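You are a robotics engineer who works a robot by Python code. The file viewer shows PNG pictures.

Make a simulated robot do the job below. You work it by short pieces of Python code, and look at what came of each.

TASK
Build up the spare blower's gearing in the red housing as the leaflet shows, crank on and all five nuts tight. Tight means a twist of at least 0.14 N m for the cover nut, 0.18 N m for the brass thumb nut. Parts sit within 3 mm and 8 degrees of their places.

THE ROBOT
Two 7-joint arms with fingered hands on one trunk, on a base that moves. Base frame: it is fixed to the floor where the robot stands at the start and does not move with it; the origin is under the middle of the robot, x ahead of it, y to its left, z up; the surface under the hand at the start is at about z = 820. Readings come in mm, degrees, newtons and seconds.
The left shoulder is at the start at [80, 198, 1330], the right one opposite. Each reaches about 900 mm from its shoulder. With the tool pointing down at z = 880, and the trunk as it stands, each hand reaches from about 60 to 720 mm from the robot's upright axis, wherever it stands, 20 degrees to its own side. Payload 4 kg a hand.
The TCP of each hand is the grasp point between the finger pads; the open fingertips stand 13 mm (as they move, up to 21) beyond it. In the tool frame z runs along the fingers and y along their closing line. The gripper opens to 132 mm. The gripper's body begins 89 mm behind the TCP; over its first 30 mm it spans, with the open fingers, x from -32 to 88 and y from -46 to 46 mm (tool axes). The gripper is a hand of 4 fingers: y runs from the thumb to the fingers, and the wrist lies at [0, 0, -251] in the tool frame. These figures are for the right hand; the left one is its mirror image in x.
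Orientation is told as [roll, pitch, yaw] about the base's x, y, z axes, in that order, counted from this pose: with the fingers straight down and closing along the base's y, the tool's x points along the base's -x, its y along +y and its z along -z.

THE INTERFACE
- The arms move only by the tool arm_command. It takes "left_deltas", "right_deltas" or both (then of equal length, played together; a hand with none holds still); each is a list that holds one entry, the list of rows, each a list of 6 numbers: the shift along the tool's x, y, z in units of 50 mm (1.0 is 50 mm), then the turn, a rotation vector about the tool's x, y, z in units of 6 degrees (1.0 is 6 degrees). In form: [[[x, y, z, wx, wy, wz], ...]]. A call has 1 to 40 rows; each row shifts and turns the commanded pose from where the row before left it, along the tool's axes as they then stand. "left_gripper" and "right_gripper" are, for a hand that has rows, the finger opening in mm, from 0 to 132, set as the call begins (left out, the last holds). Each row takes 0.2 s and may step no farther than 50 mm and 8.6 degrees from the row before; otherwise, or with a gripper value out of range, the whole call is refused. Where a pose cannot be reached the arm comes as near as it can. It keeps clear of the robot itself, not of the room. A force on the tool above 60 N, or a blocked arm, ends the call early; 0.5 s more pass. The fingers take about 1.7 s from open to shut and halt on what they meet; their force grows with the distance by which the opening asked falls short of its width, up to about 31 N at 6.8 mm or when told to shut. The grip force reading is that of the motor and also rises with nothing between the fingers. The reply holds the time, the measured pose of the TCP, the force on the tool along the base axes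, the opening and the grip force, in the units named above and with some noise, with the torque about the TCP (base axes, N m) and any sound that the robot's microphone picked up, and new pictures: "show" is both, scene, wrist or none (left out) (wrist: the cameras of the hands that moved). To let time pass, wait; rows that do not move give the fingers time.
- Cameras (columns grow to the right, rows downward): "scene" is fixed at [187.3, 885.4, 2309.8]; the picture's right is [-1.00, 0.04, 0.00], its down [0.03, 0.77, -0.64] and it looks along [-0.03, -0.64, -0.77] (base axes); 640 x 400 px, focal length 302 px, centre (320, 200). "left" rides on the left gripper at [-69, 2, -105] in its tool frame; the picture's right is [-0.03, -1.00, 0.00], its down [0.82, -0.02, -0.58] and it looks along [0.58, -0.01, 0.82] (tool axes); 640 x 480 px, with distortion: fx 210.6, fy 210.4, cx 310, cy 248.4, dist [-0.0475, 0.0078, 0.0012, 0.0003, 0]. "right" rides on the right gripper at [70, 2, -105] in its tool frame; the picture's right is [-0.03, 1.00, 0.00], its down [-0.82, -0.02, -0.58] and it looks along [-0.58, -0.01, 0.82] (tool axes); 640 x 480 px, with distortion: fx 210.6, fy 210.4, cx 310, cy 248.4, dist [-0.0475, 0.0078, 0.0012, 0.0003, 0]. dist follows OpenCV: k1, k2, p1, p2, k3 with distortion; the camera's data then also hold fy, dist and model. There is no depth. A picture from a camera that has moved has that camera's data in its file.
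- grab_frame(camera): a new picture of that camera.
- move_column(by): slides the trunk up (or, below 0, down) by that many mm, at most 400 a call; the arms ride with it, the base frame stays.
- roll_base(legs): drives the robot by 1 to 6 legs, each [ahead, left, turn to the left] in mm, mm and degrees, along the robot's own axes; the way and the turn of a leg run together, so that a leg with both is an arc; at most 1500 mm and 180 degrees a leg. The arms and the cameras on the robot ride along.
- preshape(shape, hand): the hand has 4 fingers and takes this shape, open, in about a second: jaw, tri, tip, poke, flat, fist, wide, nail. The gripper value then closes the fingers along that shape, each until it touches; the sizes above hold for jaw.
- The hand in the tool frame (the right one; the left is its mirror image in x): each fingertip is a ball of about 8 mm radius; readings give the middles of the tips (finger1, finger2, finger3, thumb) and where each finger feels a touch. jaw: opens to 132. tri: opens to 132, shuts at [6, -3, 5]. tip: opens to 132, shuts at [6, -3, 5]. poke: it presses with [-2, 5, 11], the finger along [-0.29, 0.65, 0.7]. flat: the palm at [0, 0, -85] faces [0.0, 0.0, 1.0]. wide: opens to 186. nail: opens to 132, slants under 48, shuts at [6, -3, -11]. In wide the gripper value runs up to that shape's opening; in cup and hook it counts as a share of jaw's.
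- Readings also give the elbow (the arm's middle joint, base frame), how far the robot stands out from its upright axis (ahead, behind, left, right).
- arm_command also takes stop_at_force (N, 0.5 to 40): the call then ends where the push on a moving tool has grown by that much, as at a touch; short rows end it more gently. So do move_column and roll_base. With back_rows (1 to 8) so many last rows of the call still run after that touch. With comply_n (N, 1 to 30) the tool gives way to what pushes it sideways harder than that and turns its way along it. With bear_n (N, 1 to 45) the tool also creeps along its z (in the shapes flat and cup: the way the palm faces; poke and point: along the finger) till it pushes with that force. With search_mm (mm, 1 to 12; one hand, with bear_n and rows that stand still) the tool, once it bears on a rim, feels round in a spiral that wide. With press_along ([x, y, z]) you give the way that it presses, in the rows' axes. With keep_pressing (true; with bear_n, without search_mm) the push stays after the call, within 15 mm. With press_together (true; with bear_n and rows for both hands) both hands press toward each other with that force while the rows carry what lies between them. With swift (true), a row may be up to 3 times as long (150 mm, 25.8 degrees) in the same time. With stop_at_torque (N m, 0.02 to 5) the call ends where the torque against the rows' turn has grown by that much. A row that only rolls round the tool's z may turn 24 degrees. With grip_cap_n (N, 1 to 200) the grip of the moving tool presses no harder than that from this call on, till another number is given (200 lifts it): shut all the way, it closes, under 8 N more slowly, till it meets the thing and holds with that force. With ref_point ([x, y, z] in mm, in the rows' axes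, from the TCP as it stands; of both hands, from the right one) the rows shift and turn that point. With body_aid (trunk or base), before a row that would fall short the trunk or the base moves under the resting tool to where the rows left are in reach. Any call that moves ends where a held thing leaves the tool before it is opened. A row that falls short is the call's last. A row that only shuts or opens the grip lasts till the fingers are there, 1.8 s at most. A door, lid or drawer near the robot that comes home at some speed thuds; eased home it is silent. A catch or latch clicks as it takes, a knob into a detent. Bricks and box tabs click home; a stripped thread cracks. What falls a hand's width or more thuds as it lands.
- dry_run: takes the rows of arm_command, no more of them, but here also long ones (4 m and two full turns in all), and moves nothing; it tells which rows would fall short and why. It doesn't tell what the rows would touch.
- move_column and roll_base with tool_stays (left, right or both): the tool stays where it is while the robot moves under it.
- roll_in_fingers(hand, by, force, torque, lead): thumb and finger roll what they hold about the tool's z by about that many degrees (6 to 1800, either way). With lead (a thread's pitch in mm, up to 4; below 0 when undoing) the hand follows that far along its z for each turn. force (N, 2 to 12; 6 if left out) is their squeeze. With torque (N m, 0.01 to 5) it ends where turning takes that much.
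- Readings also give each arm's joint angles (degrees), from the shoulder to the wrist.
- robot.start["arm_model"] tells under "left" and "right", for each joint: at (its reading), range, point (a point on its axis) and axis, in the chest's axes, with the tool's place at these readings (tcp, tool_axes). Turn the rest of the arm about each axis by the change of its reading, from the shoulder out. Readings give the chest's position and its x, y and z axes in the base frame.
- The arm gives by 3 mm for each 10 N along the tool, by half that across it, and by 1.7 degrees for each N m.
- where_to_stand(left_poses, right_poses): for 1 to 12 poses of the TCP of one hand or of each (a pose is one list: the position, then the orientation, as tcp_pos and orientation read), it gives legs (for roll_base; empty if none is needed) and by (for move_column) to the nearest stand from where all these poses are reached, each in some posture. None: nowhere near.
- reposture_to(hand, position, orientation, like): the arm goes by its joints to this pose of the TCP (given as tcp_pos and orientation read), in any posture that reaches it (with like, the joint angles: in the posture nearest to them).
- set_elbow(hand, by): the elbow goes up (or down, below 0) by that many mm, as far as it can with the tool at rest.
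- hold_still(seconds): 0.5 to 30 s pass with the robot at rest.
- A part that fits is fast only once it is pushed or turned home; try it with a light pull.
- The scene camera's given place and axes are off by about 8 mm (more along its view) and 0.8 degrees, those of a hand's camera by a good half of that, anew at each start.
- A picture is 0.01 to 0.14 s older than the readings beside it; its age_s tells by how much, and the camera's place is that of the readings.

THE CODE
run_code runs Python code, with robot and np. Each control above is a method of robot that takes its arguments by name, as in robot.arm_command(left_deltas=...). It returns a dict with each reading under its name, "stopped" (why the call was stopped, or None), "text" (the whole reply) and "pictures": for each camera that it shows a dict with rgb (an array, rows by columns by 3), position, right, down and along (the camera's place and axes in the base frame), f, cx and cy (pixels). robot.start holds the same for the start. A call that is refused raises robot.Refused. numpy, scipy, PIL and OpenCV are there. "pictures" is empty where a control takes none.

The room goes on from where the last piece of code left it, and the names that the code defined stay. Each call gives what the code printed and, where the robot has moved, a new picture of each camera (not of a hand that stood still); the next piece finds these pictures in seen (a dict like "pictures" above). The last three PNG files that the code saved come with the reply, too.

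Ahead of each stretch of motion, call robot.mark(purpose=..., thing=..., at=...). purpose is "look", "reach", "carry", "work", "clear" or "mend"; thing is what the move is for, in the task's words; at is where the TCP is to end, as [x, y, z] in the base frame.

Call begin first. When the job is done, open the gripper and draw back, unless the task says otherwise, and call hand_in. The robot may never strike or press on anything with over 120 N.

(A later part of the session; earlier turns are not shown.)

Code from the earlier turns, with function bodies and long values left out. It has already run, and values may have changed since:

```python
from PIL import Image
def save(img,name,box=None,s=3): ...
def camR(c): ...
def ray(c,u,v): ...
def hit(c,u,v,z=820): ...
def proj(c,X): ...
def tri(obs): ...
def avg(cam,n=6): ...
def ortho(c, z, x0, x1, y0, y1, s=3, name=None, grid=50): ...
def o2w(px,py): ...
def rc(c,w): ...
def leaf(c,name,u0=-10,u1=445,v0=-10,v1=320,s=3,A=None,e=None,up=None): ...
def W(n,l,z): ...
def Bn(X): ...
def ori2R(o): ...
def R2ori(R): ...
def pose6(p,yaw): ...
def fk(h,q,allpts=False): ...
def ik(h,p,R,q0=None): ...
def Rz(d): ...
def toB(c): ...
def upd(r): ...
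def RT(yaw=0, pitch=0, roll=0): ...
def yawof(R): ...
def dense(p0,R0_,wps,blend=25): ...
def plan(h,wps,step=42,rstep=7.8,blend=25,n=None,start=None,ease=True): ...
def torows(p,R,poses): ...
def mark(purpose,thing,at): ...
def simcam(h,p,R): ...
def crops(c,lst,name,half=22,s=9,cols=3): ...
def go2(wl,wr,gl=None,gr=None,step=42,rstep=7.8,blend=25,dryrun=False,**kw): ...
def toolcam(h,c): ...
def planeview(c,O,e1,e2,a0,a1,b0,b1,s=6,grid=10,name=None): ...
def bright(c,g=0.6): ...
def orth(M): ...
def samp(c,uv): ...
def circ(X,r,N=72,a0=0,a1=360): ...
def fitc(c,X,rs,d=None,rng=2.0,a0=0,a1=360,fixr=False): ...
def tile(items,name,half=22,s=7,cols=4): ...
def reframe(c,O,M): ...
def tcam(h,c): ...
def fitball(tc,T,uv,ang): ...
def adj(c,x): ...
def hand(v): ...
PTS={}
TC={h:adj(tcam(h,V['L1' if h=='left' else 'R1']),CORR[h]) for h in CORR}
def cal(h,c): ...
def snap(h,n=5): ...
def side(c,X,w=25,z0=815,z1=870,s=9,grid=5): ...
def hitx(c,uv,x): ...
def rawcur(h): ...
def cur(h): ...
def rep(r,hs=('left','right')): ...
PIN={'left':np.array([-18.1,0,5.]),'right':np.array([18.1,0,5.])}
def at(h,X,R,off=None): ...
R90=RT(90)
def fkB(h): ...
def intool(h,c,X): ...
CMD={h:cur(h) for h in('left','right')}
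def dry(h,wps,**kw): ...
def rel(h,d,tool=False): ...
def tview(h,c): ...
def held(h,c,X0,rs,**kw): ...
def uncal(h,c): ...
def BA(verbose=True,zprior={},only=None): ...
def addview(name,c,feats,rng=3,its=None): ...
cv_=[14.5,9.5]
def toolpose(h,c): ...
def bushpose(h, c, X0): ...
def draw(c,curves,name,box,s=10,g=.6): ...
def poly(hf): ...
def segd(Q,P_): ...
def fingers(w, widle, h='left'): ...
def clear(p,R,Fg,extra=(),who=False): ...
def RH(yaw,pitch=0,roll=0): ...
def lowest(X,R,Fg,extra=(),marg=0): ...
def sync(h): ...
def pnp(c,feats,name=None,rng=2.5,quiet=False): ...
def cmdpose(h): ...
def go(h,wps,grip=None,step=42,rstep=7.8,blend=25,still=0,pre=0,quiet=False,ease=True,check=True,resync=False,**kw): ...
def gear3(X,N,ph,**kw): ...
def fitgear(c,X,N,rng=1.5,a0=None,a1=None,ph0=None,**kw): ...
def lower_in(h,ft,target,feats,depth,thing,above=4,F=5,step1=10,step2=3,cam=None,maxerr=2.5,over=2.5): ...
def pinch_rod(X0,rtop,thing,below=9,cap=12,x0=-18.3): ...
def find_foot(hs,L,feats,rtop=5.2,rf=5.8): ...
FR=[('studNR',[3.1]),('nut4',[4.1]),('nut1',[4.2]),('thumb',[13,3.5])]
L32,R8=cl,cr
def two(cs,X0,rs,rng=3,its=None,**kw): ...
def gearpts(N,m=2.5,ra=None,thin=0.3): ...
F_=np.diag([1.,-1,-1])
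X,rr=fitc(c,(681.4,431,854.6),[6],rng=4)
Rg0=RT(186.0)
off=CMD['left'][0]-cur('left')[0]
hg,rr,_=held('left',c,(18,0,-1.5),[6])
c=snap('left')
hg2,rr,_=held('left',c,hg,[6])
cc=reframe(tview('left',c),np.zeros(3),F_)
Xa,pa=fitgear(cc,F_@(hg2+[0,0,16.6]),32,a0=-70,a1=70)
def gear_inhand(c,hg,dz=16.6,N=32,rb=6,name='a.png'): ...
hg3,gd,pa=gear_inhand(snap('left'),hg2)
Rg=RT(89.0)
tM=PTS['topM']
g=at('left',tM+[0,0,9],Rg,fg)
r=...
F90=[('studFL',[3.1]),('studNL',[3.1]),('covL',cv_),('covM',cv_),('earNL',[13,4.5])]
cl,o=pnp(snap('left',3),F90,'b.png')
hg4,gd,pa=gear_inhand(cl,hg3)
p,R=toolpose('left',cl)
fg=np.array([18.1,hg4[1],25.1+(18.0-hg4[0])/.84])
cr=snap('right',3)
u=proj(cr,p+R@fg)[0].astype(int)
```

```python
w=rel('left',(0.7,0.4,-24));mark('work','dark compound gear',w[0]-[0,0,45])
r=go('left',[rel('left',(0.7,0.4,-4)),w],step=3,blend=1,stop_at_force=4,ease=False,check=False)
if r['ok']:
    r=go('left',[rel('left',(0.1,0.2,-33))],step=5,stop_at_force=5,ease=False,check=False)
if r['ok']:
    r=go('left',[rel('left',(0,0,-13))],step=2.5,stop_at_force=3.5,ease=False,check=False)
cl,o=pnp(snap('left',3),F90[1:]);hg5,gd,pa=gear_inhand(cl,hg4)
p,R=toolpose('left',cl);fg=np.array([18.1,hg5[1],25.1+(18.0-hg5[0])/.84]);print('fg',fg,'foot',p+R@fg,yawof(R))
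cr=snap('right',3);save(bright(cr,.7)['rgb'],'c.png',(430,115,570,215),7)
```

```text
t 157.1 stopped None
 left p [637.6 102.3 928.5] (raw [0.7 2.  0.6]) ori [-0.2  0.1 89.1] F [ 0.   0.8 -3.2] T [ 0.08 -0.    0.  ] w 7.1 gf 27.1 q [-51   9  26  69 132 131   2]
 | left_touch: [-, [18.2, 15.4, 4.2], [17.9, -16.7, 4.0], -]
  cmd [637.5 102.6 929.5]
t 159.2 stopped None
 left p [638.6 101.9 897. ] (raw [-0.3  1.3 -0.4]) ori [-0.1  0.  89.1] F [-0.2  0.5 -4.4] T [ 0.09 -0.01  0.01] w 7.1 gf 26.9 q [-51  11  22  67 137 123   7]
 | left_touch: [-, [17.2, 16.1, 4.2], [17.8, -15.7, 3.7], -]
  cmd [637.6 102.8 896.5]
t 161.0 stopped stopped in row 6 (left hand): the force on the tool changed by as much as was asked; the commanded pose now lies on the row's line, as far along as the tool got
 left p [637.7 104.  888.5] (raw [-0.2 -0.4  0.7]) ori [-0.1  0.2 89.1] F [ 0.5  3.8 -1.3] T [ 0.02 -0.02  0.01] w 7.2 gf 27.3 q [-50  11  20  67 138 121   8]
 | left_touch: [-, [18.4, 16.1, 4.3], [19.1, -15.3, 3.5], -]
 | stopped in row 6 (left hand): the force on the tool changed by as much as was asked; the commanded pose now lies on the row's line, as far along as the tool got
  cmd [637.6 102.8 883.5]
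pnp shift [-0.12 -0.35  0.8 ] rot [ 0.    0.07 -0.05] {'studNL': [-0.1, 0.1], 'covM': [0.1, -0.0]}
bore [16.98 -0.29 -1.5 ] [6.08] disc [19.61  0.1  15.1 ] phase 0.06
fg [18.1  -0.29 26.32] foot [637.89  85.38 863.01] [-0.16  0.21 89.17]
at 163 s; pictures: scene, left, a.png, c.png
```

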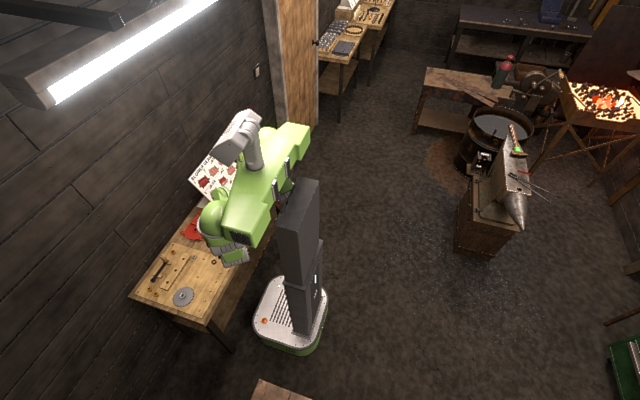

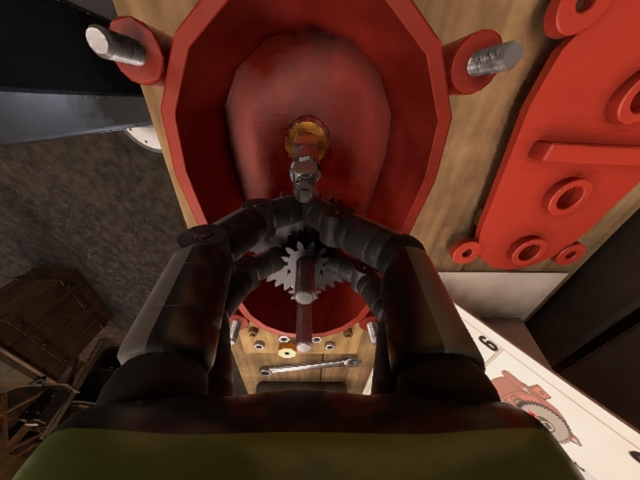

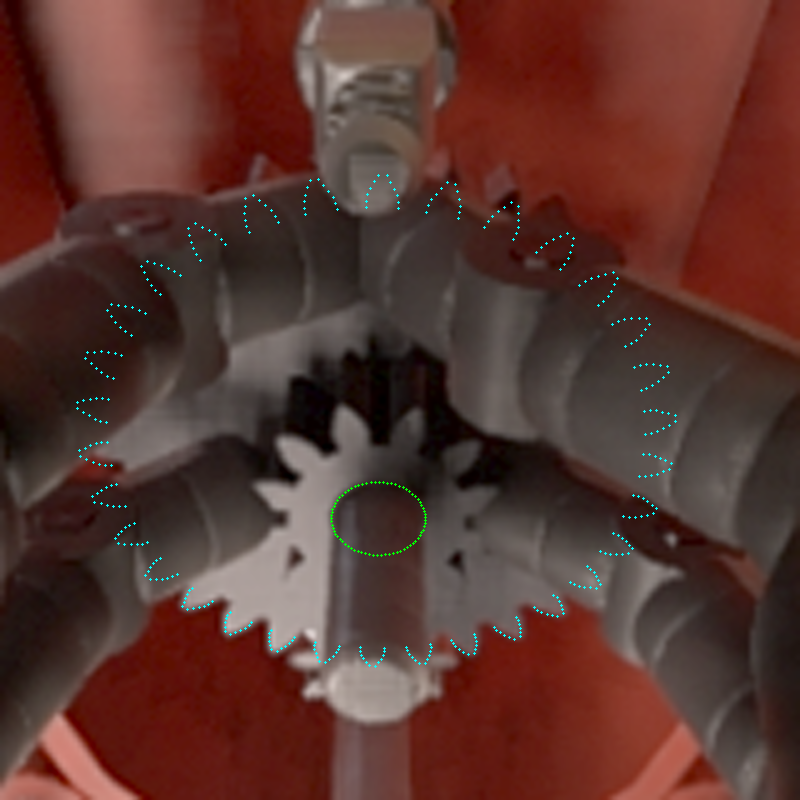

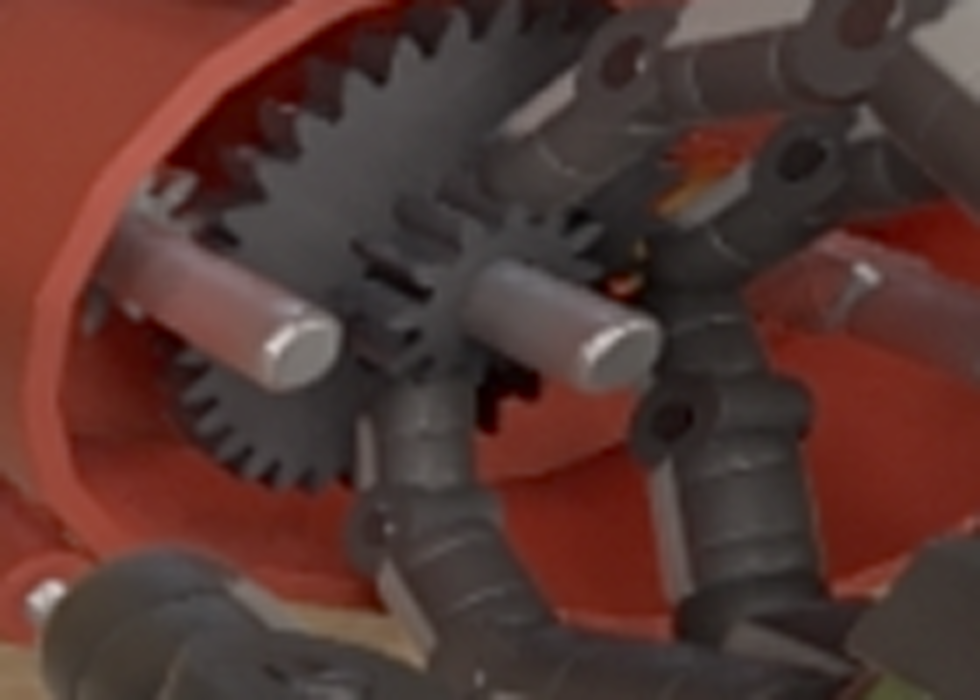

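```python
def turn_about(h,ft,deg,dz=0,base=None):
    p,R=CMD[h] if base is None else base;X=p+R@np.array(ft,float);R2=Rz(deg)@R;return (X+[0,0,dz]-R2@np.array(ft,float),R2)
w0=rel('left',(0,-0.6,4));w1=turn_about('left',(18,0,0),-1.0,0,w0);w2=(w1[0]+[0,0,-11],w1[1])
mark('work','dark compound gear',w2[0])
r=go('left',[w0,w1],step=4,rstep=1,blend=0,ease=False,check=False,quiet=True)
r=go('left',[w2],step=2.5,stop_at_force=3.5,ease=False,check=False)
cl,o=pnp(snap('left',3),F90[1:]);hg5,gd,pa=gear_inhand(cl,hg4)
p,R=toolpose('left',cl);print('foot',p+R@fg,yawof(R))
cr=snap('right',3);save(bright(cr,.7)['rgb'],'c.png',(430,115,570,215),7)
```

```text
t 165.4 stopped stopped in row 4 (left hand): the force on the tool changed by as much as was asked; the commanded pose now lies on the row's line, as far along as the tool got
 left p [639.5 103.3 889.8] (raw [-1.4 -0.5 -0.8]) ori [ 0.1 -0.1 88.1] F [ 0.7  3.2 -1.1] T [0.02 0.01 0.05] w 7.2 gf 27.0 q [-51  12  20  66 138 122   7]
 | left_touch: [-, [18.5, 15.7, 4.4], [19.2, -16.1, 3.9], -]
 | stopped in row 4 (left hand): the force on the tool changed by as much as was asked; the commanded pose now lies on the row's line, as far along as the tool got
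  cmd [637.9 103.1 881.8]
pnp shift [-1.05 -0.01  0.18] rot [ 0.02 -0.01 -0.07] {'studNL': [-0.1, 0.1], 'covM': [-0.0, -0.1]}
bore [17.02 -0.2  -1.5 ] [6.16] disc [19.5   0.71 15.1 ] phase 0.87
foot [638.12  85.17 863.56] [ 0.14 -0.13 88.18]
at 167 s; pictures: scene, a.png, c.png
```

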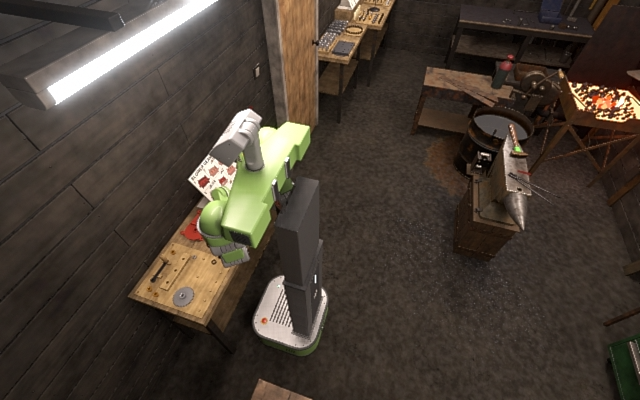

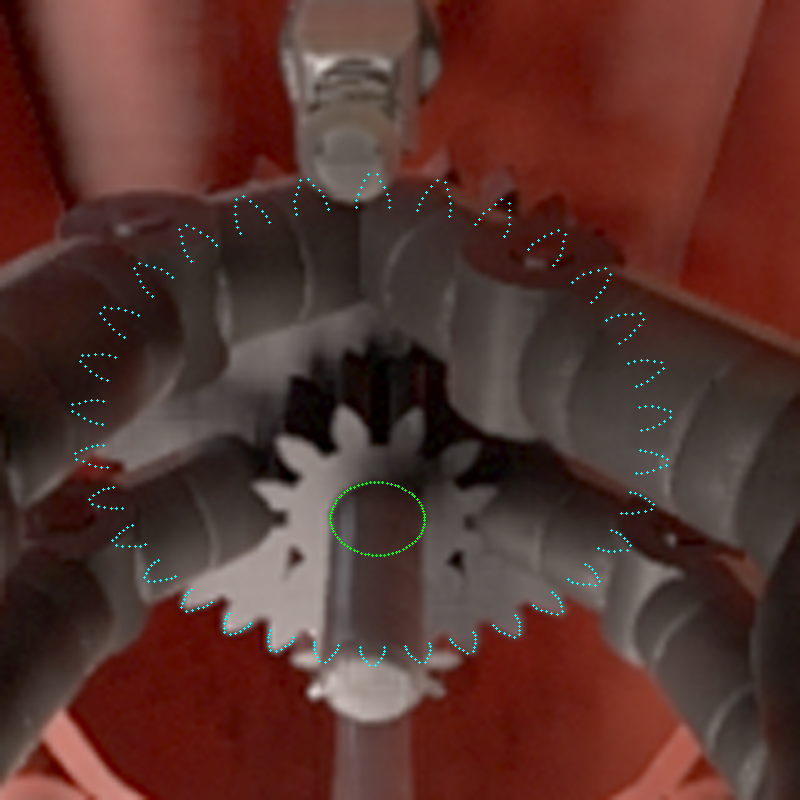

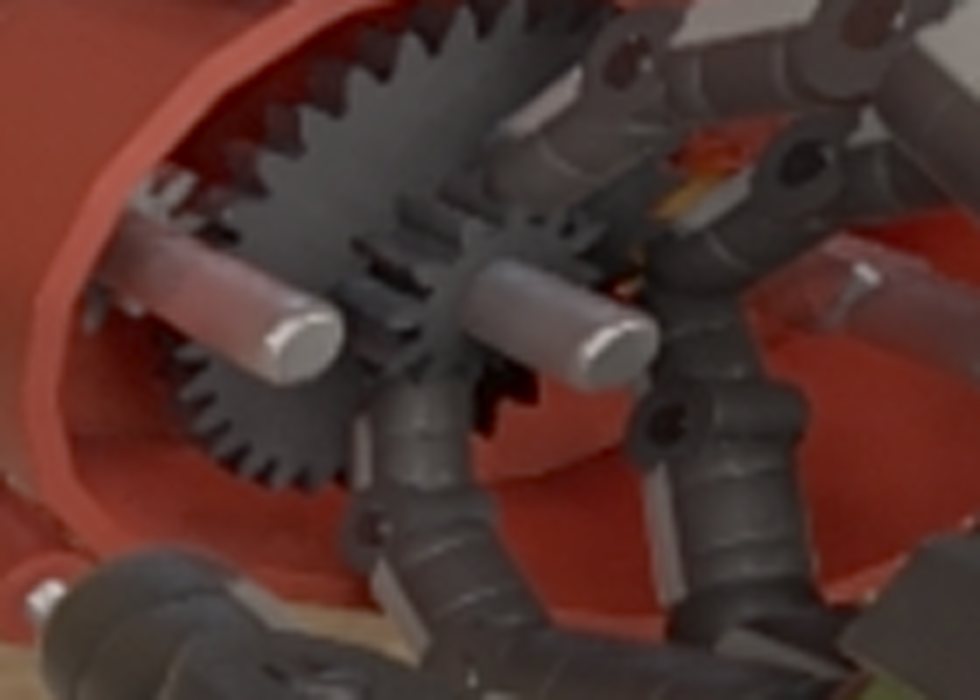

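```python
cl=dict(cl,rgb=avg('left',6)['rgb']);crr,o=pnp(snap('right',6),FR)
p,R=toolpose('left',cl);gc=p+R@np.array([18.1,-.2,16.3]);print(gc)
for c in(cl,crr):
    for z in(865.7,):
        print(fitgear(c,(636.8,32.9,z),10,rng=.75,a0=(150 if c is crr else 160),a1=(215 if c is crr else 380)))
Xp=np.array([636.8,32.9,865.7]);u=proj(cl,Xp)[0].astype(int);u2=proj(crr,Xp)[0].astype(int)
a=draw(cl,[gear3(Xp,10,35.2)[0]],None,(u[0]-25,u[1]-22,u[0]+25,u[1]+18),16,.6)
b=draw(crr,[gear3(Xp,10,35.2)[0],gear3(gc+[0,0,2.3],32,88.2)[0]],None,(u2[0]-20,u2[1]-20,u2[0]+25,u2[1]+20),16,.5)
a2=draw(cl,[],None,(u[0]-25,u[1]-22,u[0]+25,u[1]+18),16,.6);b2=draw(crr,[],None,(u2[0]-20,u2[1]-20,u2[0]+25,u2[1]+20),16,.5)
Image.fromarray(np.vstack([np.hstack([a,b]),np.hstack([a2,b2])])).save('a.png')
```

```text
pnp shift [ 0.2  -0.36 -0.32] rot [-0.02 -0.04 -0.01] {'studNR': [-0.1, -0.0], 'nut4': [-0.1, 0.2], 'nut1': [0.1, -0.0], 'thumb': [0.0, -0.1]}
[638.06  85.15 873.58]
(array([636.49,  33.21, 865.7 ]), np.float64(0.12970923429775122))
(array([637.78,  35.17, 865.7 ]), np.float64(10.616307715998538))
at 171 s; pictures: a.png
```

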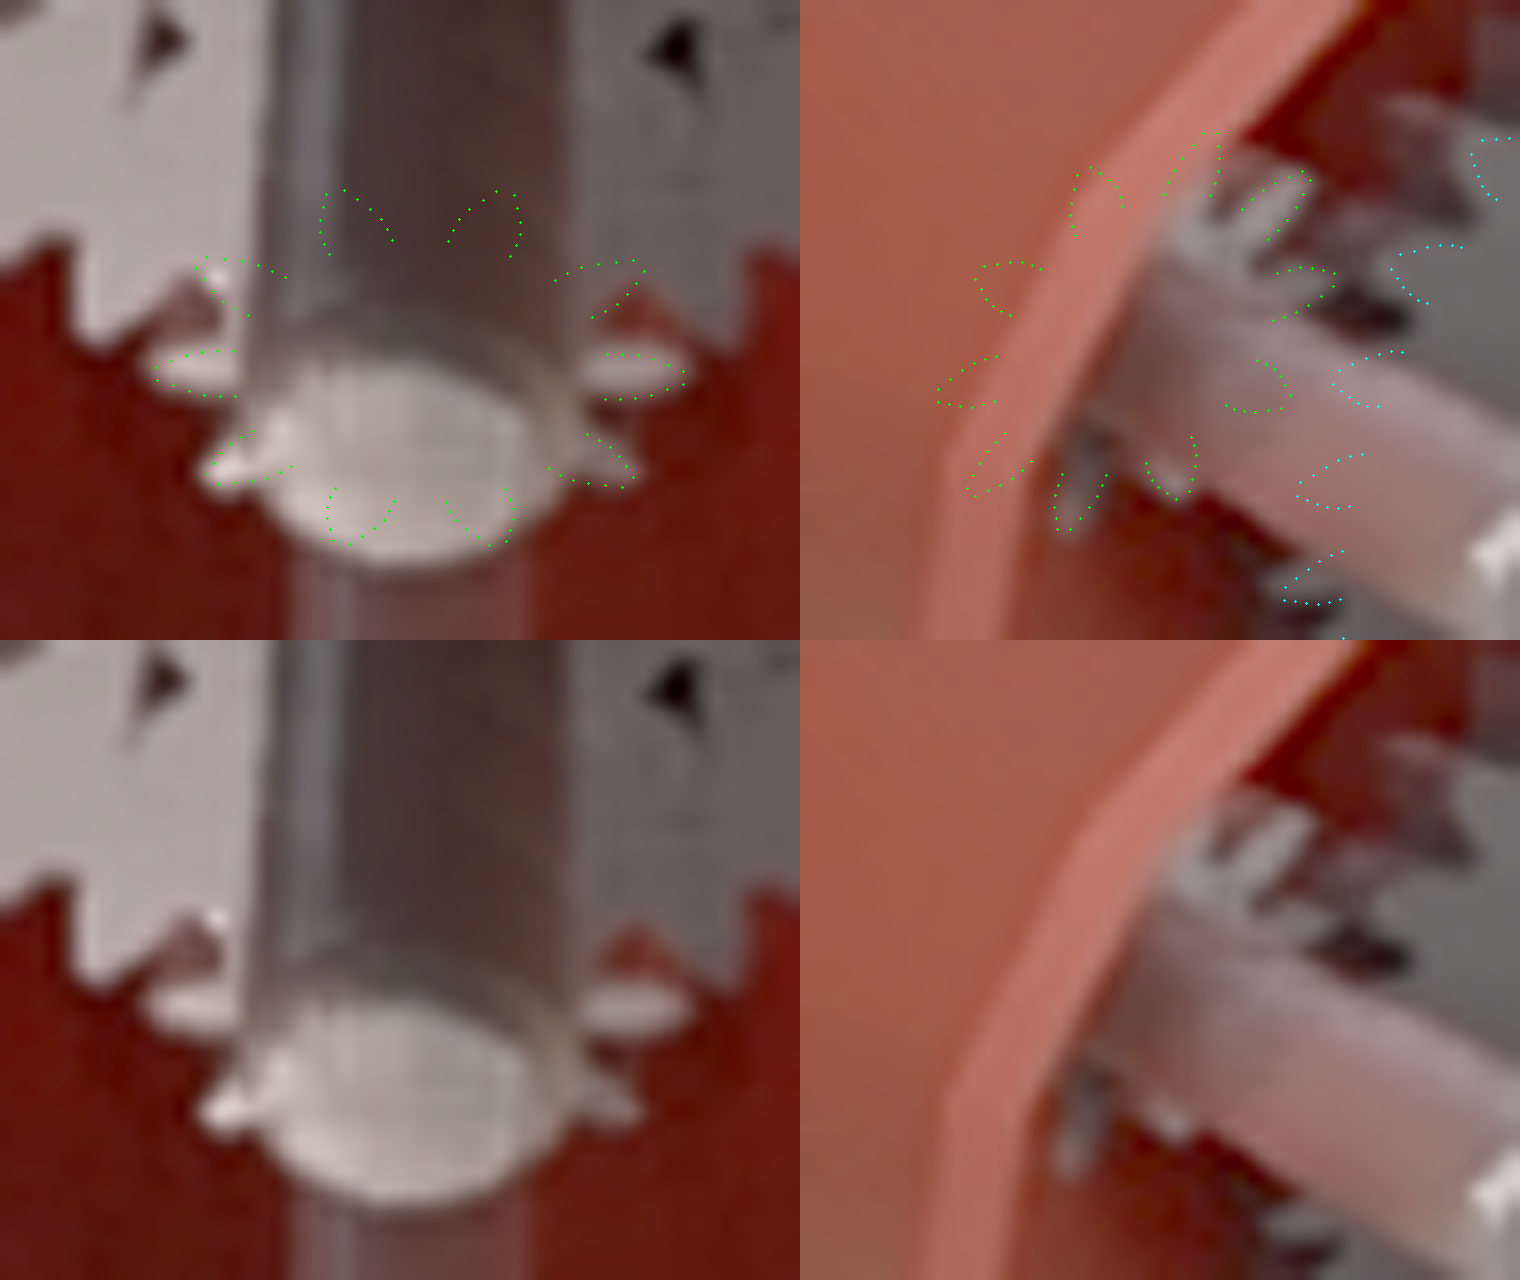

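```python
its=[]
for k in('topR','topM'):
    X,rr=fitc(crr,PTS[k],[5.5],rng=4);its.append((bright(crr,.7),X,rr,k));X2,rr2=fitc(cl,X,[5.2],rng=3);its.append((bright(cl,.7),X2,rr2,k));print(k,X,X2)
tile(its,'a.png',half=15,s=8,cols=4)
r=upd(robot.hold_still(seconds=.5));rep(r,('left',))
```

```text
topR [636.67  34.85 917.5 ] [636.18  33.85 917.5 ]
topM [637.57  83.91 917.7 ] [637.69  83.52 917.7 ]
t 173.2 stopped None
 left p [639.6 103.2 889.8] (raw [-1.5 -0.4 -0.8]) ori [ 0.1 -0.1 88.1] F [ 0.4  4.1 -0.7] T [-0.02  0.02 -0.04] w 7.2 gf 26.6 q [-51  12  20  66 138 122   7]
 | left_mean force: [1.35, 3.72, -0.53]
 | left_touch: [-, [19.4, 15.4, 2.8], [18.6, -16.7, 3.8], -]
 | right_mean force: [0.17, 0.06, -0.25]
at 173 s; pictures: scene, a.png
```

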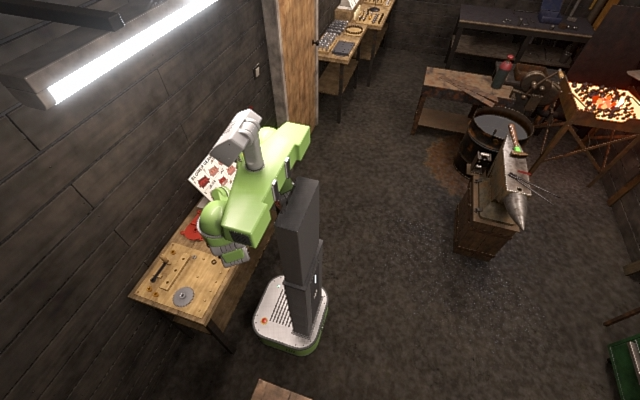

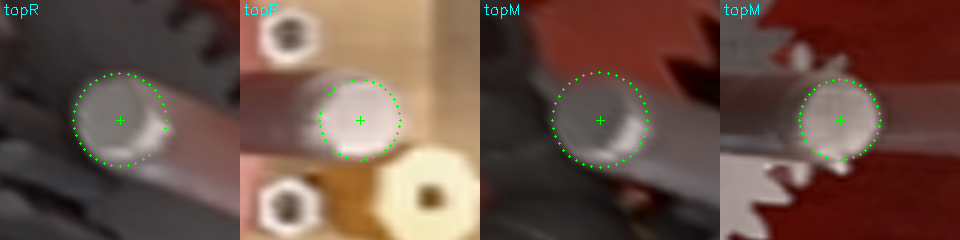

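```python
w0=rel('left',(-0.6,2.2,5));w1=turn_about('left',(18,0,0),0.5,0,w0)
mark('work','dark compound gear',w1[0]-[0,0,12])
r=go('left',[w1],step=3,ease=False,check=False,still=2)
cl,o=pnp(snap('left',3),F90[1:]);hg5,gd,pa=gear_inhand(cl,hg4,name=None);p,R=toolpose('left',cl);print('pinch',p+R@fg)
if gd[0]<18.6:
    r=go('left',[rel('left',(0,0,-12))],step=2,stop_at_force=4,ease=False,check=False)
    cl,o=pnp(snap('left',3),F90[1:]);hg5,gd,pa=gear_inhand(cl,hg4)
    p,R=toolpose('left',cl);print('foot',p+R@fg,yawof(R))
cr=snap('right',3);save(bright(cr,.7)['rgb'],'c.png',(430,115,570,215),6)
```

```text
t 174.3 stopped None
 left p [637.2 104.  894.5] (raw [ 0.4 -0.6 -0.9]) ori [ 0.  -0.3 88.2] F [ 0.5 -0.7 -3.8] T [ 0.07 -0.01  0.02] w 7.2 gf 26.9 q [-51  11  21  67 137 123   6]
 | left_mean force: [0.08, 0.08, -3.55]
 | left_touch: [-, [18.8, 15.9, 4.0], [18.4, -16.6, 3.3], -]
 | right_mean force: [0.06, -0.06, 0.44]
  cmd [638.1 105.2 894.4]
pnp shift [ 0.19  0.09 -0.38] rot [-0.   -0.02  0.03] {'studNL': [0.0, -0.1], 'covM': [-0.0, 0.0]}
bore [17.03 -0.1  -1.5 ] [6.02] disc [18.74  0.02 15.1 ] phase 11.19
pinch [637.29  85.75 867.61]
at 176 s; pictures: scene, left, c.png
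```

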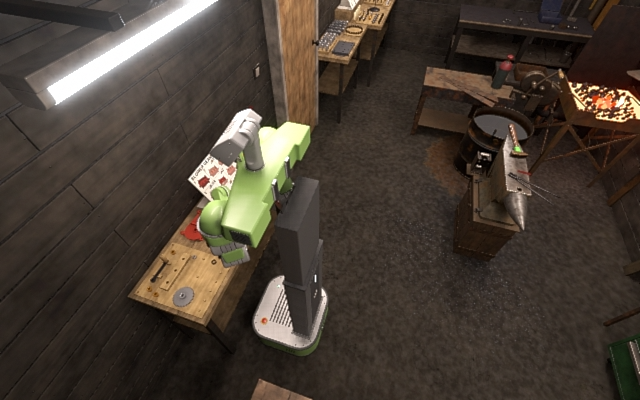

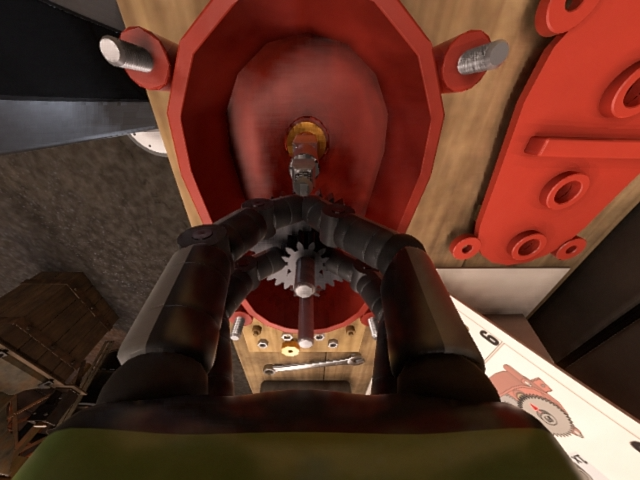

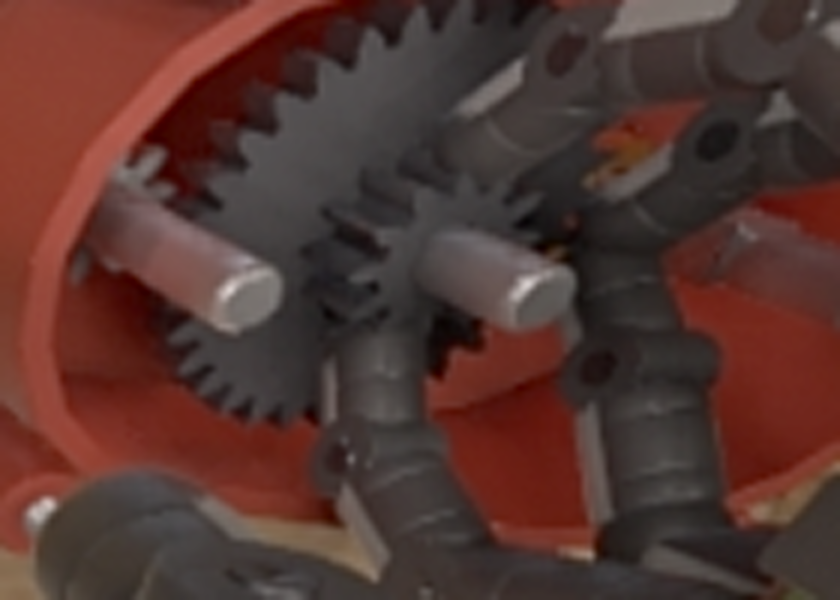

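```python
r=go('left',[rel('left',(0.3,1.8,0))],step=2,ease=False,check=False,still=2)
cl,o=pnp(snap('left',3),F90[1:]);hg5,gd,pa=gear_inhand(cl,hg4,name=None);p,R=toolpose('left',cl);print('pinch',p+R@fg)
r=go('left',[rel('left',(0,0,-11))],step=2,stop_at_force=4,ease=False,check=False)
cl,o=pnp(snap('left',3),F90[1:]);hg5,gd,pa=gear_inhand(cl,hg4)
p,R=toolpose('left',cl);print('foot',p+R@fg,yawof(R))
cr=snap('right',3);save(bright(cr,.7)['rgb'],'c.png',(430,115,570,215),6)
```

```text
t 178.6 stopped None
 left p [638.8 104.7 893.7] (raw [-1.4  1.3 -0.6]) ori [ 0.1 -0.1 88.3] F [-0.  -1.2 -4.1] T [ 0.06 -0.03  0.02] w 7.2 gf 27.0 q [-50  11  22  67 137 123   6]
 | left_mean force: [0.01, -0.05, -3.24]
 | left_touch: [-, [17.5, 16.3, 4.2], [18.1, -17.2, 3.8], -]
 | right_mean force: [-0.48, 0.22, -0.17]
  cmd [638.4 107.  894.4]
pnp shift [-0.71  1.01  0.59] rot [ 0.01 -0.07  0.03] {'studNL': [-0.0, -0.1], 'covM': [-0.0, 0.1]}
bore [17.17 -0.04 -1.5 ] [6.17] disc [18.94 -0.03 15.1 ] phase 11.18
pinch [637.55  87.61 867.94]
t 181.3 stopped None
 left p [637.7 104.7 883.4] (raw [ 2.   1.1 -0.1]) ori [ 0.  -0.2 88.1] F [ 0.7 -0.7 -3.5] T [0.03 0.   0.02] w 7.2 gf 27.0 q [-50  12  20  66 139 120   7]
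 | left_touch: [-, [18.8, 16.1, 3.8], [18.2, -15.5, 4.4], -]
  cmd [638.4 107.  883.4]
pnp shift [ 0.46  1.04 -0.9 ] rot [ 0.03  0.02 -0.03] {'studNL': [0.0, -0.0], 'covM': [0.0, -0.1]}
bore [17.09 -0.16 -1.5 ] [6.13] disc [19.05  0.1  15.1 ] phase 0.06
foot [637.97  87.74 856.24] [-0.   -0.22 88.16]
at 183 s; pictures: scene, left, a.png, c.png
```

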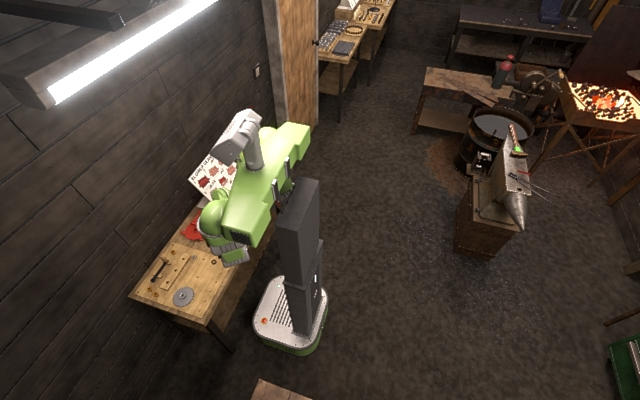

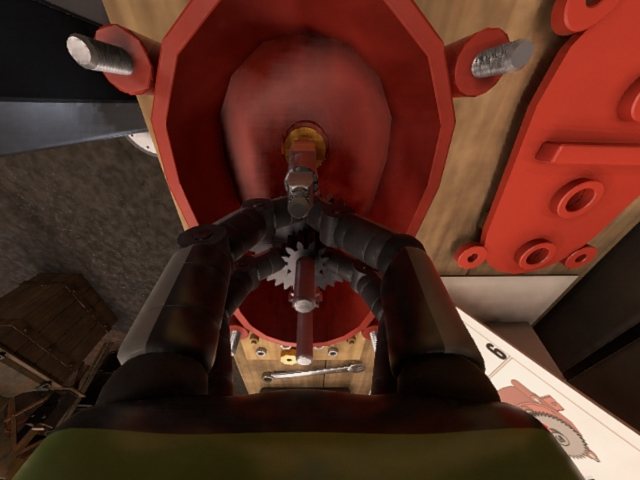

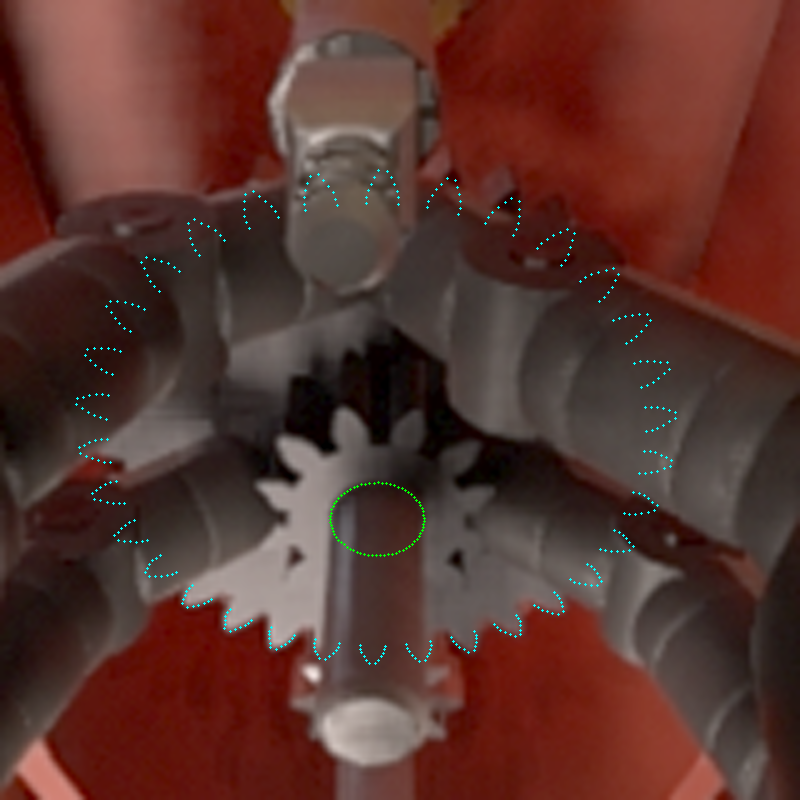

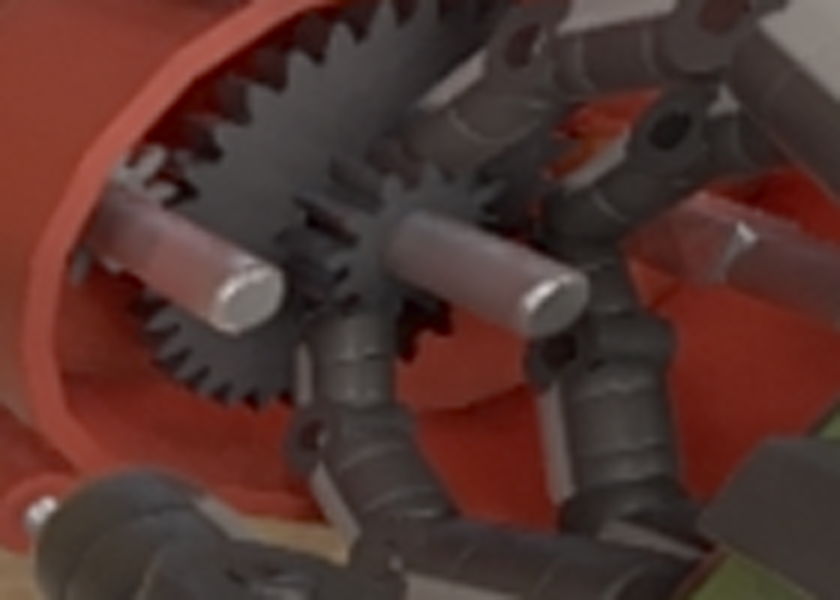

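```python
w=rel('left',(0,-1.5,-1.6));mark('work','dark compound gear',w[0])
r=go('left',[w],step=1.2,ease=False,check=False,quiet=True)
p=CMD['left'][0];mark('clear','dark compound gear',(p[0],p[1],965))
r=go('left',[],grip=34,still=3)
r=go('left',[((p[0],p[1],966),R90)],step=22,resync=True)
cl,o=pnp(snap('left'),F90[1:]);cr,o=pnp(snap('right'),FR);its=[]
for k in('topR','topM'): print(k,two((cl,cr),PTS[k],[5.3],rng=4,its=its))
tile(its,'b.png',half=15,s=6,cols=4)
Xa,pa=fitgear(cl,(638,85.1,880.9),12);Xb,pb=fitgear(cr,(638,85.1,880.9),12);print(Xa,pa,Xb,pb,tri([(cl,*proj(cl,Xa)[0]),(cr,*proj(cr,Xb)[0])]))
L36,R9=cl,cr
save(bright(cr,.7)['rgb'],'c.png',(430,110,640,230),6)
```

```text
t 185.7 stopped None
 left p [637.6 104.3 883. ] (raw [ 1.1 -0.6 -0.8]) ori [-0.1 -0.  88.2] F [0.5 0.3 0.6] T [ 0.01 -0.01 -0.03] w 33.6 gf 0.1 q [-50  12  20  66 139 120   8]
 | left_mean force: [0.26, 0.06, -1.15]
 | left_touch: [-, [20.3, 49.0, -9.8], -, -]
 | right_mean force: [-0.05, -0.11, -0.07]
  cmd [638.4 105.5 881.8]
t 187.0 stopped None
 left p [636.8 104.  966.4] (raw [-0.1  1.1  1.2]) ori [-0.3  0.  89.9] F [-0.7 -0.6 -0.3] T [-0.05  0.    0.02] w 33.6 gf 0.1 q [-51   7  33  69 125 141  -4]
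  cmd [638.4 105.5 966. ]
pnp shift [-0.05  0.53  0.67] rot [-0.01  0.02  0.03] {'studNL': [-0.0, -0.1], 'covL': [0.1, 0.1], 'covM': [0.1, 0.1], 'earNL': [-0.2, -0.1]}
pnp shift [ 0.21 -0.36 -0.23] rot [-0.02 -0.03 -0.01] {'studNR': [-0.1, -0.1], 'nut4': [-0.1, 0.1], 'nut1': [0.2, 0.0], 'thumb': [-0.1, -0.1]}
topR (array([636.88,  32.41, 917.66]), [array([0.2, 0. ]), array([ 0.1, -0.2])])
topM (array([637.34,  85.47, 917.54]), [array([0.2, 0. ]), array([ 0.1, -0.2])])
[637.08  86.03 880.9 ] 12.995717969651981 [637.01  84.93 880.9 ] 13.51773789251634 (array([637.17,  85.66, 880.07]), [array([0.1, 0. ]), array([ 0. , -0.1])])
at 187 s; pictures: scene, left, b.png, c.png
```

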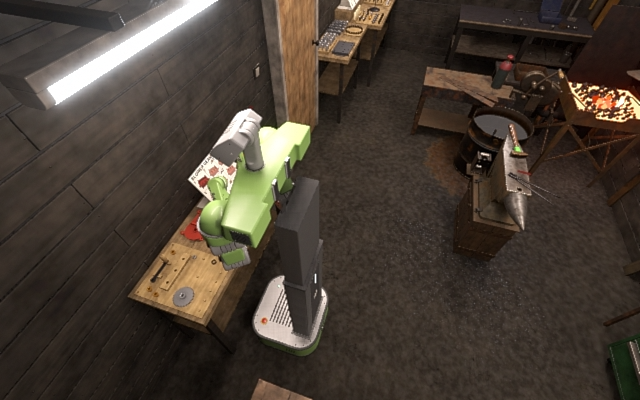

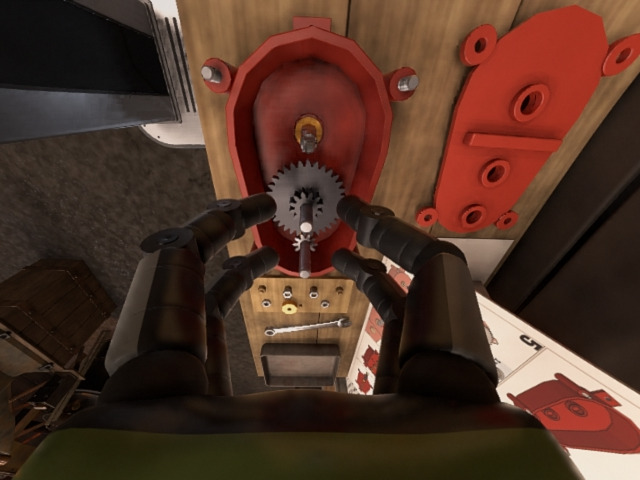

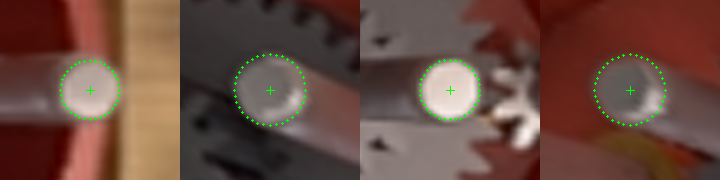

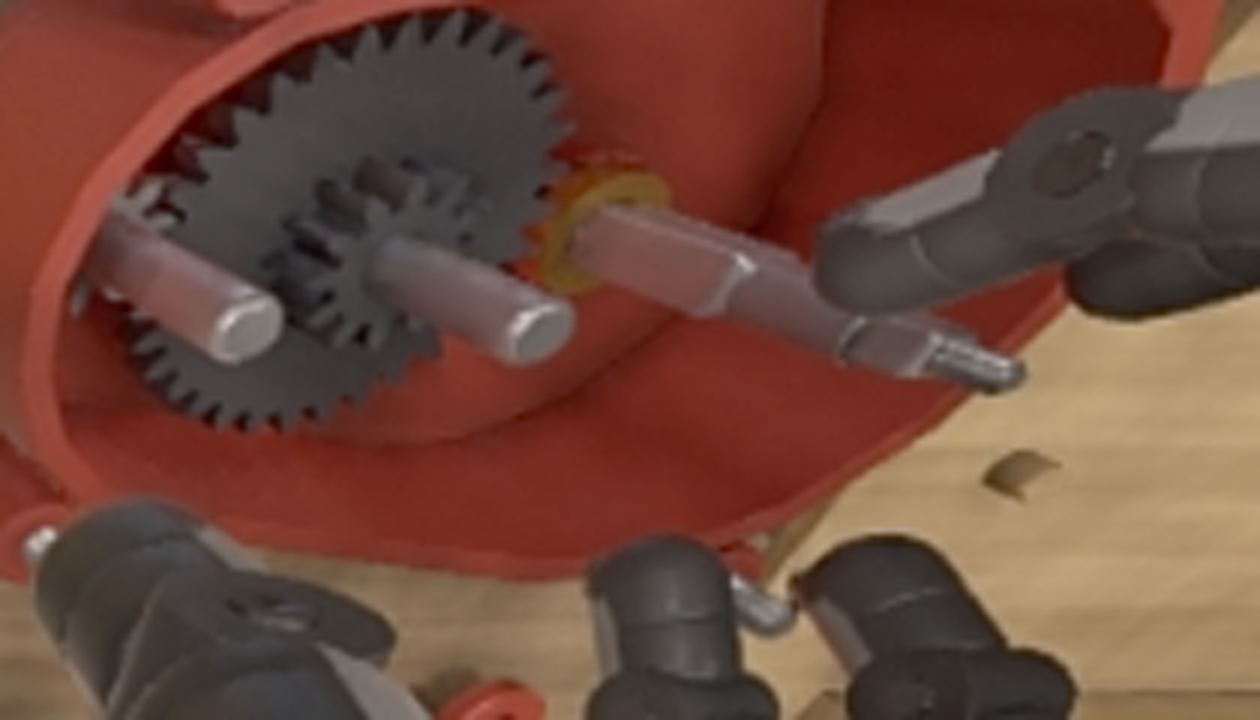

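```python
print(tri([(R9,597.1,171.6),(L36,308.3,146)]))
PTS['topR']=np.array([636.9,32.4,917.6]);PTS['topM']=np.array([637.3,85.5,917.6])
def pinch_ring(X0,rs,thing,below=3.5,cap=9,grip=0,h='left',x0=None,F=2.5,name='a.png'):
    x0=PIN[h][0] if x0 is None else x0
    c=snap(h);X,rr=fitc(c,X0,rs,rng=3);tt=intool(h,c,X);print(X,rr,tt)
    d=tt-[x0,0,5-below]
    if np.abs(d[:2]).max()>6: print('too far');return None
    w=rel(h,d,True);mark('reach',thing,w[0])
    r=go(h,[rel(h,(d[0],d[1],d[2]*.3),True),w],step=5,blend=2,stop_at_force=F)
    c=snap(h);X,rr,_=held(h,c,(x0,0,5-below),rs,rng=3);print('before closing',X,rr)
    if np.abs(X[:2]-[x0,0]).max()>1.6: r=go(h,[rel(h,(X[0]-x0,X[1],0),True)],quiet=True)
    r=go(h,[],grip=grip,still=5,grip_cap_n=cap);print(r[h+'_fingertips'])
    c=snap(h);hs,rr,it=held(h,c,(x0,0,5-below),rs,rng=2.5);print(hs,rr)
    u=proj(TC[h],hs)[0].astype(int);draw(tview(h,c),[circ(hs,q) for q in rs],name,(u[0]-45,u[1]-40,u[0]+45,u[1]+40),7,.6)
    return hs
sB=PTS['spB'];g=at('left',(sB[0],sB[1],sB[2]+17),R90);mark('reach','black spacer',g)
r=go('left',[((638,240,966),R90,40),((g[0],g[1],900),R90,20),(g,R90)],grip=42,still=1,resync=True)
hs=pinch_ring(sB,[12.4,8.8],'black spacer',below=3.0)
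```

```text
(array([637.35, 151.47, 936.21]), [array([-0.2,  0.2]), array([-0.4, -0.1])])
t 189.2 stopped None
 left p [640.9 312.  862.4] (raw [ 0.6 -0.2  0.8]) ori [-0.   0.2 90. ] F [-0.2  0.6 -1. ] T [ 0.01 -0.04 -0.03] w 41.4 gf 0.0 q [-26 -16  29  87 138 122 -16]
  cmd [640.1 312.3 863.6]
[640.45 330.6  841.56] [12.78  9.26] [-18.67   0.44  20.76]
t 190.5 stopped None
 left p [639.6 312.2 843. ] (raw [0.8 1.3 0.7]) ori [-0.1  0.3 89.9] F [0.2 0.1 0.7] T [ 0.02 -0.02 -0.03] w 41.4 gf 0.0 q [-26 -15  26  85 141 118 -14]
  cmd [640.7 312.4 844. ]
before closing [-17.27  -0.08   2.  ] [12.61  9.23]
t 192.6 stopped None
 left p [640.  312.  843.2] (raw [0.7 1.4 0.7]) ori [-0.1  0.3 89.9] F [ 0.8 -0.4  0.7] T [-0.01 -0.01  0.  ] w 14.7 gf 9.7 q [-26 -15  26  85 141 118 -14]
 | left_mean force: [-0.09, 0.01, 0.15]
 | left_touch: [[-17.6, 12.3, 4.5], -, -, [-18.8, -12.4, 4.8]]
 | right_mean force: [-0.04, -0.11, 0.01]
  cmd [640.7 312.4 844. ]
[[-17.9, 19.5, 5.1], [18.2, 5.0, 5.4], [18.2, -7.2, 5.1], [-19.2, -18.1, 4.3]]
[-17.45   0.16   2.  ] [12.25  9.26]
at 193 s; pictures: scene, left, a.png
```

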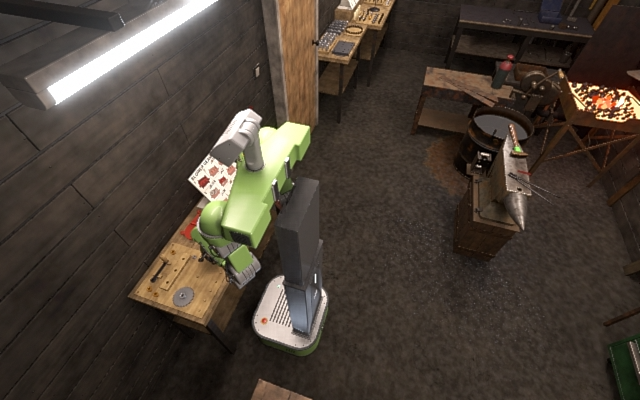

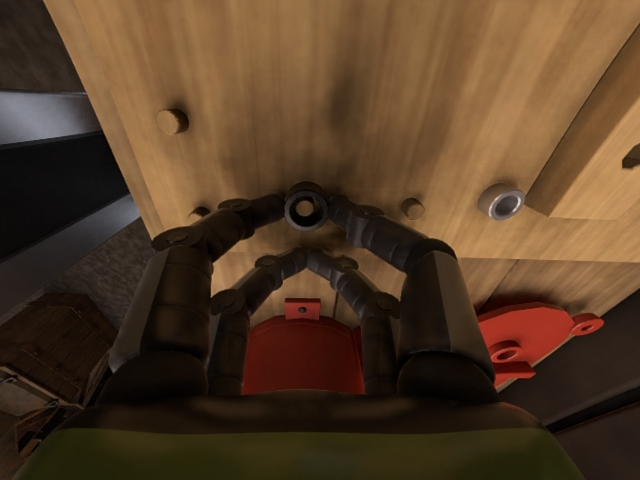

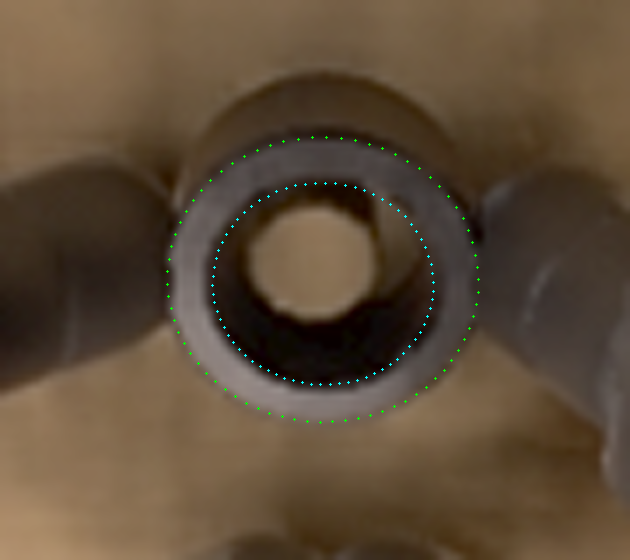

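```python
sync('left');p=CMD['left'][0];fs=hs+[0,0,13.5];tI=np.array([637.6,151.2,941.])
g=at('left',tI+[0,0,7],R90,fs);mark('carry','black spacer',g)
r=go('left',[(p+[0,0,14],None)],step=7,ease=False,quiet=True)
r=go('left',[((p[0],p[1],945),R90,45),((g[0],g[1]+30,g[2]+6),R90,15),(g,R90)],step=34,still=1,resync=True)
cl,o=pnp(snap('left'),F90[1:]);hs,rr,_=held('left',cl,hs,[12.4,9.2]);fs=hs+[0,0,13.5];p,R=toolpose('left',cl);f=p+R@fs;print('foot',f)
draw(cl,[circ(f,9.2),circ(tI,2.8),circ((637.7,150.9,891),8.5)],'a.png',(265,150,350,240),8,.6)
d=np.array([637.7,150.9,896])-f
if np.abs(d[:2]).max()<4:
    w=rel('left',d);mark('work','black spacer',w[0]-[0,0,33])
    r=go('left',[rel('left',(d[0],d[1],-5)),w],step=5,blend=2,stop_at_force=3,ease=False)
    if r['ok']:
        cl,o=pnp(snap('left'),F90[1:]);p,R=toolpose('left',cl);f=p+R@fs;print('foot',f);d=np.array([637.8,150.8,863.5])-f
        r=go('left',[rel('left',(d[0],d[1],-2)),rel('left',d)],step=4,blend=1,stop_at_force=3,ease=False)
    cl,o=pnp(snap('left'),F90[1:]);p,R=toolpose('left',cl);f=p+R@fs;print('foot',f)
```

```text
t 196.0 stopped None
 left p [638.1 132.2 962.6] (raw [1.2 0.7 0.1]) ori [-0.  -0.1 90. ] F [-1.  -0.2  0. ] T [-0.02 -0.04 -0.01] w 13.9 gf 8.9 q [-48   3  34  73 123 143  -9]
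 | left_touch: [[-18.9, 12.9, 4.7], -, -, [-19.2, -12.9, 5.7]]
  cmd [637.8 133.7 963.5]
pnp shift [0.43 0.85 1.57] rot [0.   0.08 0.05] {'studNL': [-0.0, -0.1], 'covL': [0.2, 0.1], 'covM': [-0.0, 0.1], 'earNL': [-0.1, -0.0]}
foot [638.49 150.5  948.65]
t 198.7 stopped None
 left p [637.6 133.7 912.3] (raw [-1.3 -0.1  0.1]) ori [-0.  -0.2 90. ] F [ 0.6 -0.2  0.3] T [-0.01  0.01  0.01] w 13.9 gf 8.7 q [-48   5  25  73 133 130   1]
 | left_touch: [[-18.1, 12.9, 5.5], -, -, [-18.7, -13.0, 5.3]]
  cmd [637.9 132.9 910. ]
pnp shift [ 0.41 -0.16 -0.61] rot [-0.02 -0.    0.02] {'studNL': [0.1, -0.1], 'covL': [-0.0, 0.1], 'covM': [0.1, 0.0], 'earNL': [-0.1, -0.1]}
foot [637.79 150.94 896.32]
t 200.9 stopped None
 left p [636.2 133.2 878.2] (raw [-0.6 -0.3  0.3]) ori [-0.1 -0.1 89.9] F [ 0.7 -0.2 -0.1] T [-0.    0.01  0.  ] w 13.9 gf 9.0 q [-48   7  20  71 138 122   6]
 | left_touch: [[-17.7, 13.7, 5.4], -, -, [-19.3, -13.2, 5.4]]
  cmd [637.9 132.8 877.2]
pnp shift [0.52 0.04 0.51] rot [ 0.06  0.01 -0.02] {'studNL': [-0.0, 0.2], 'covL': [-0.1, 0.1], 'covM': [-0.0, -0.1], 'earNL': [0.2, -0.1]}
foot [636.58 150.82 863.16]
at 201 s; pictures: scene, left, a.png
```

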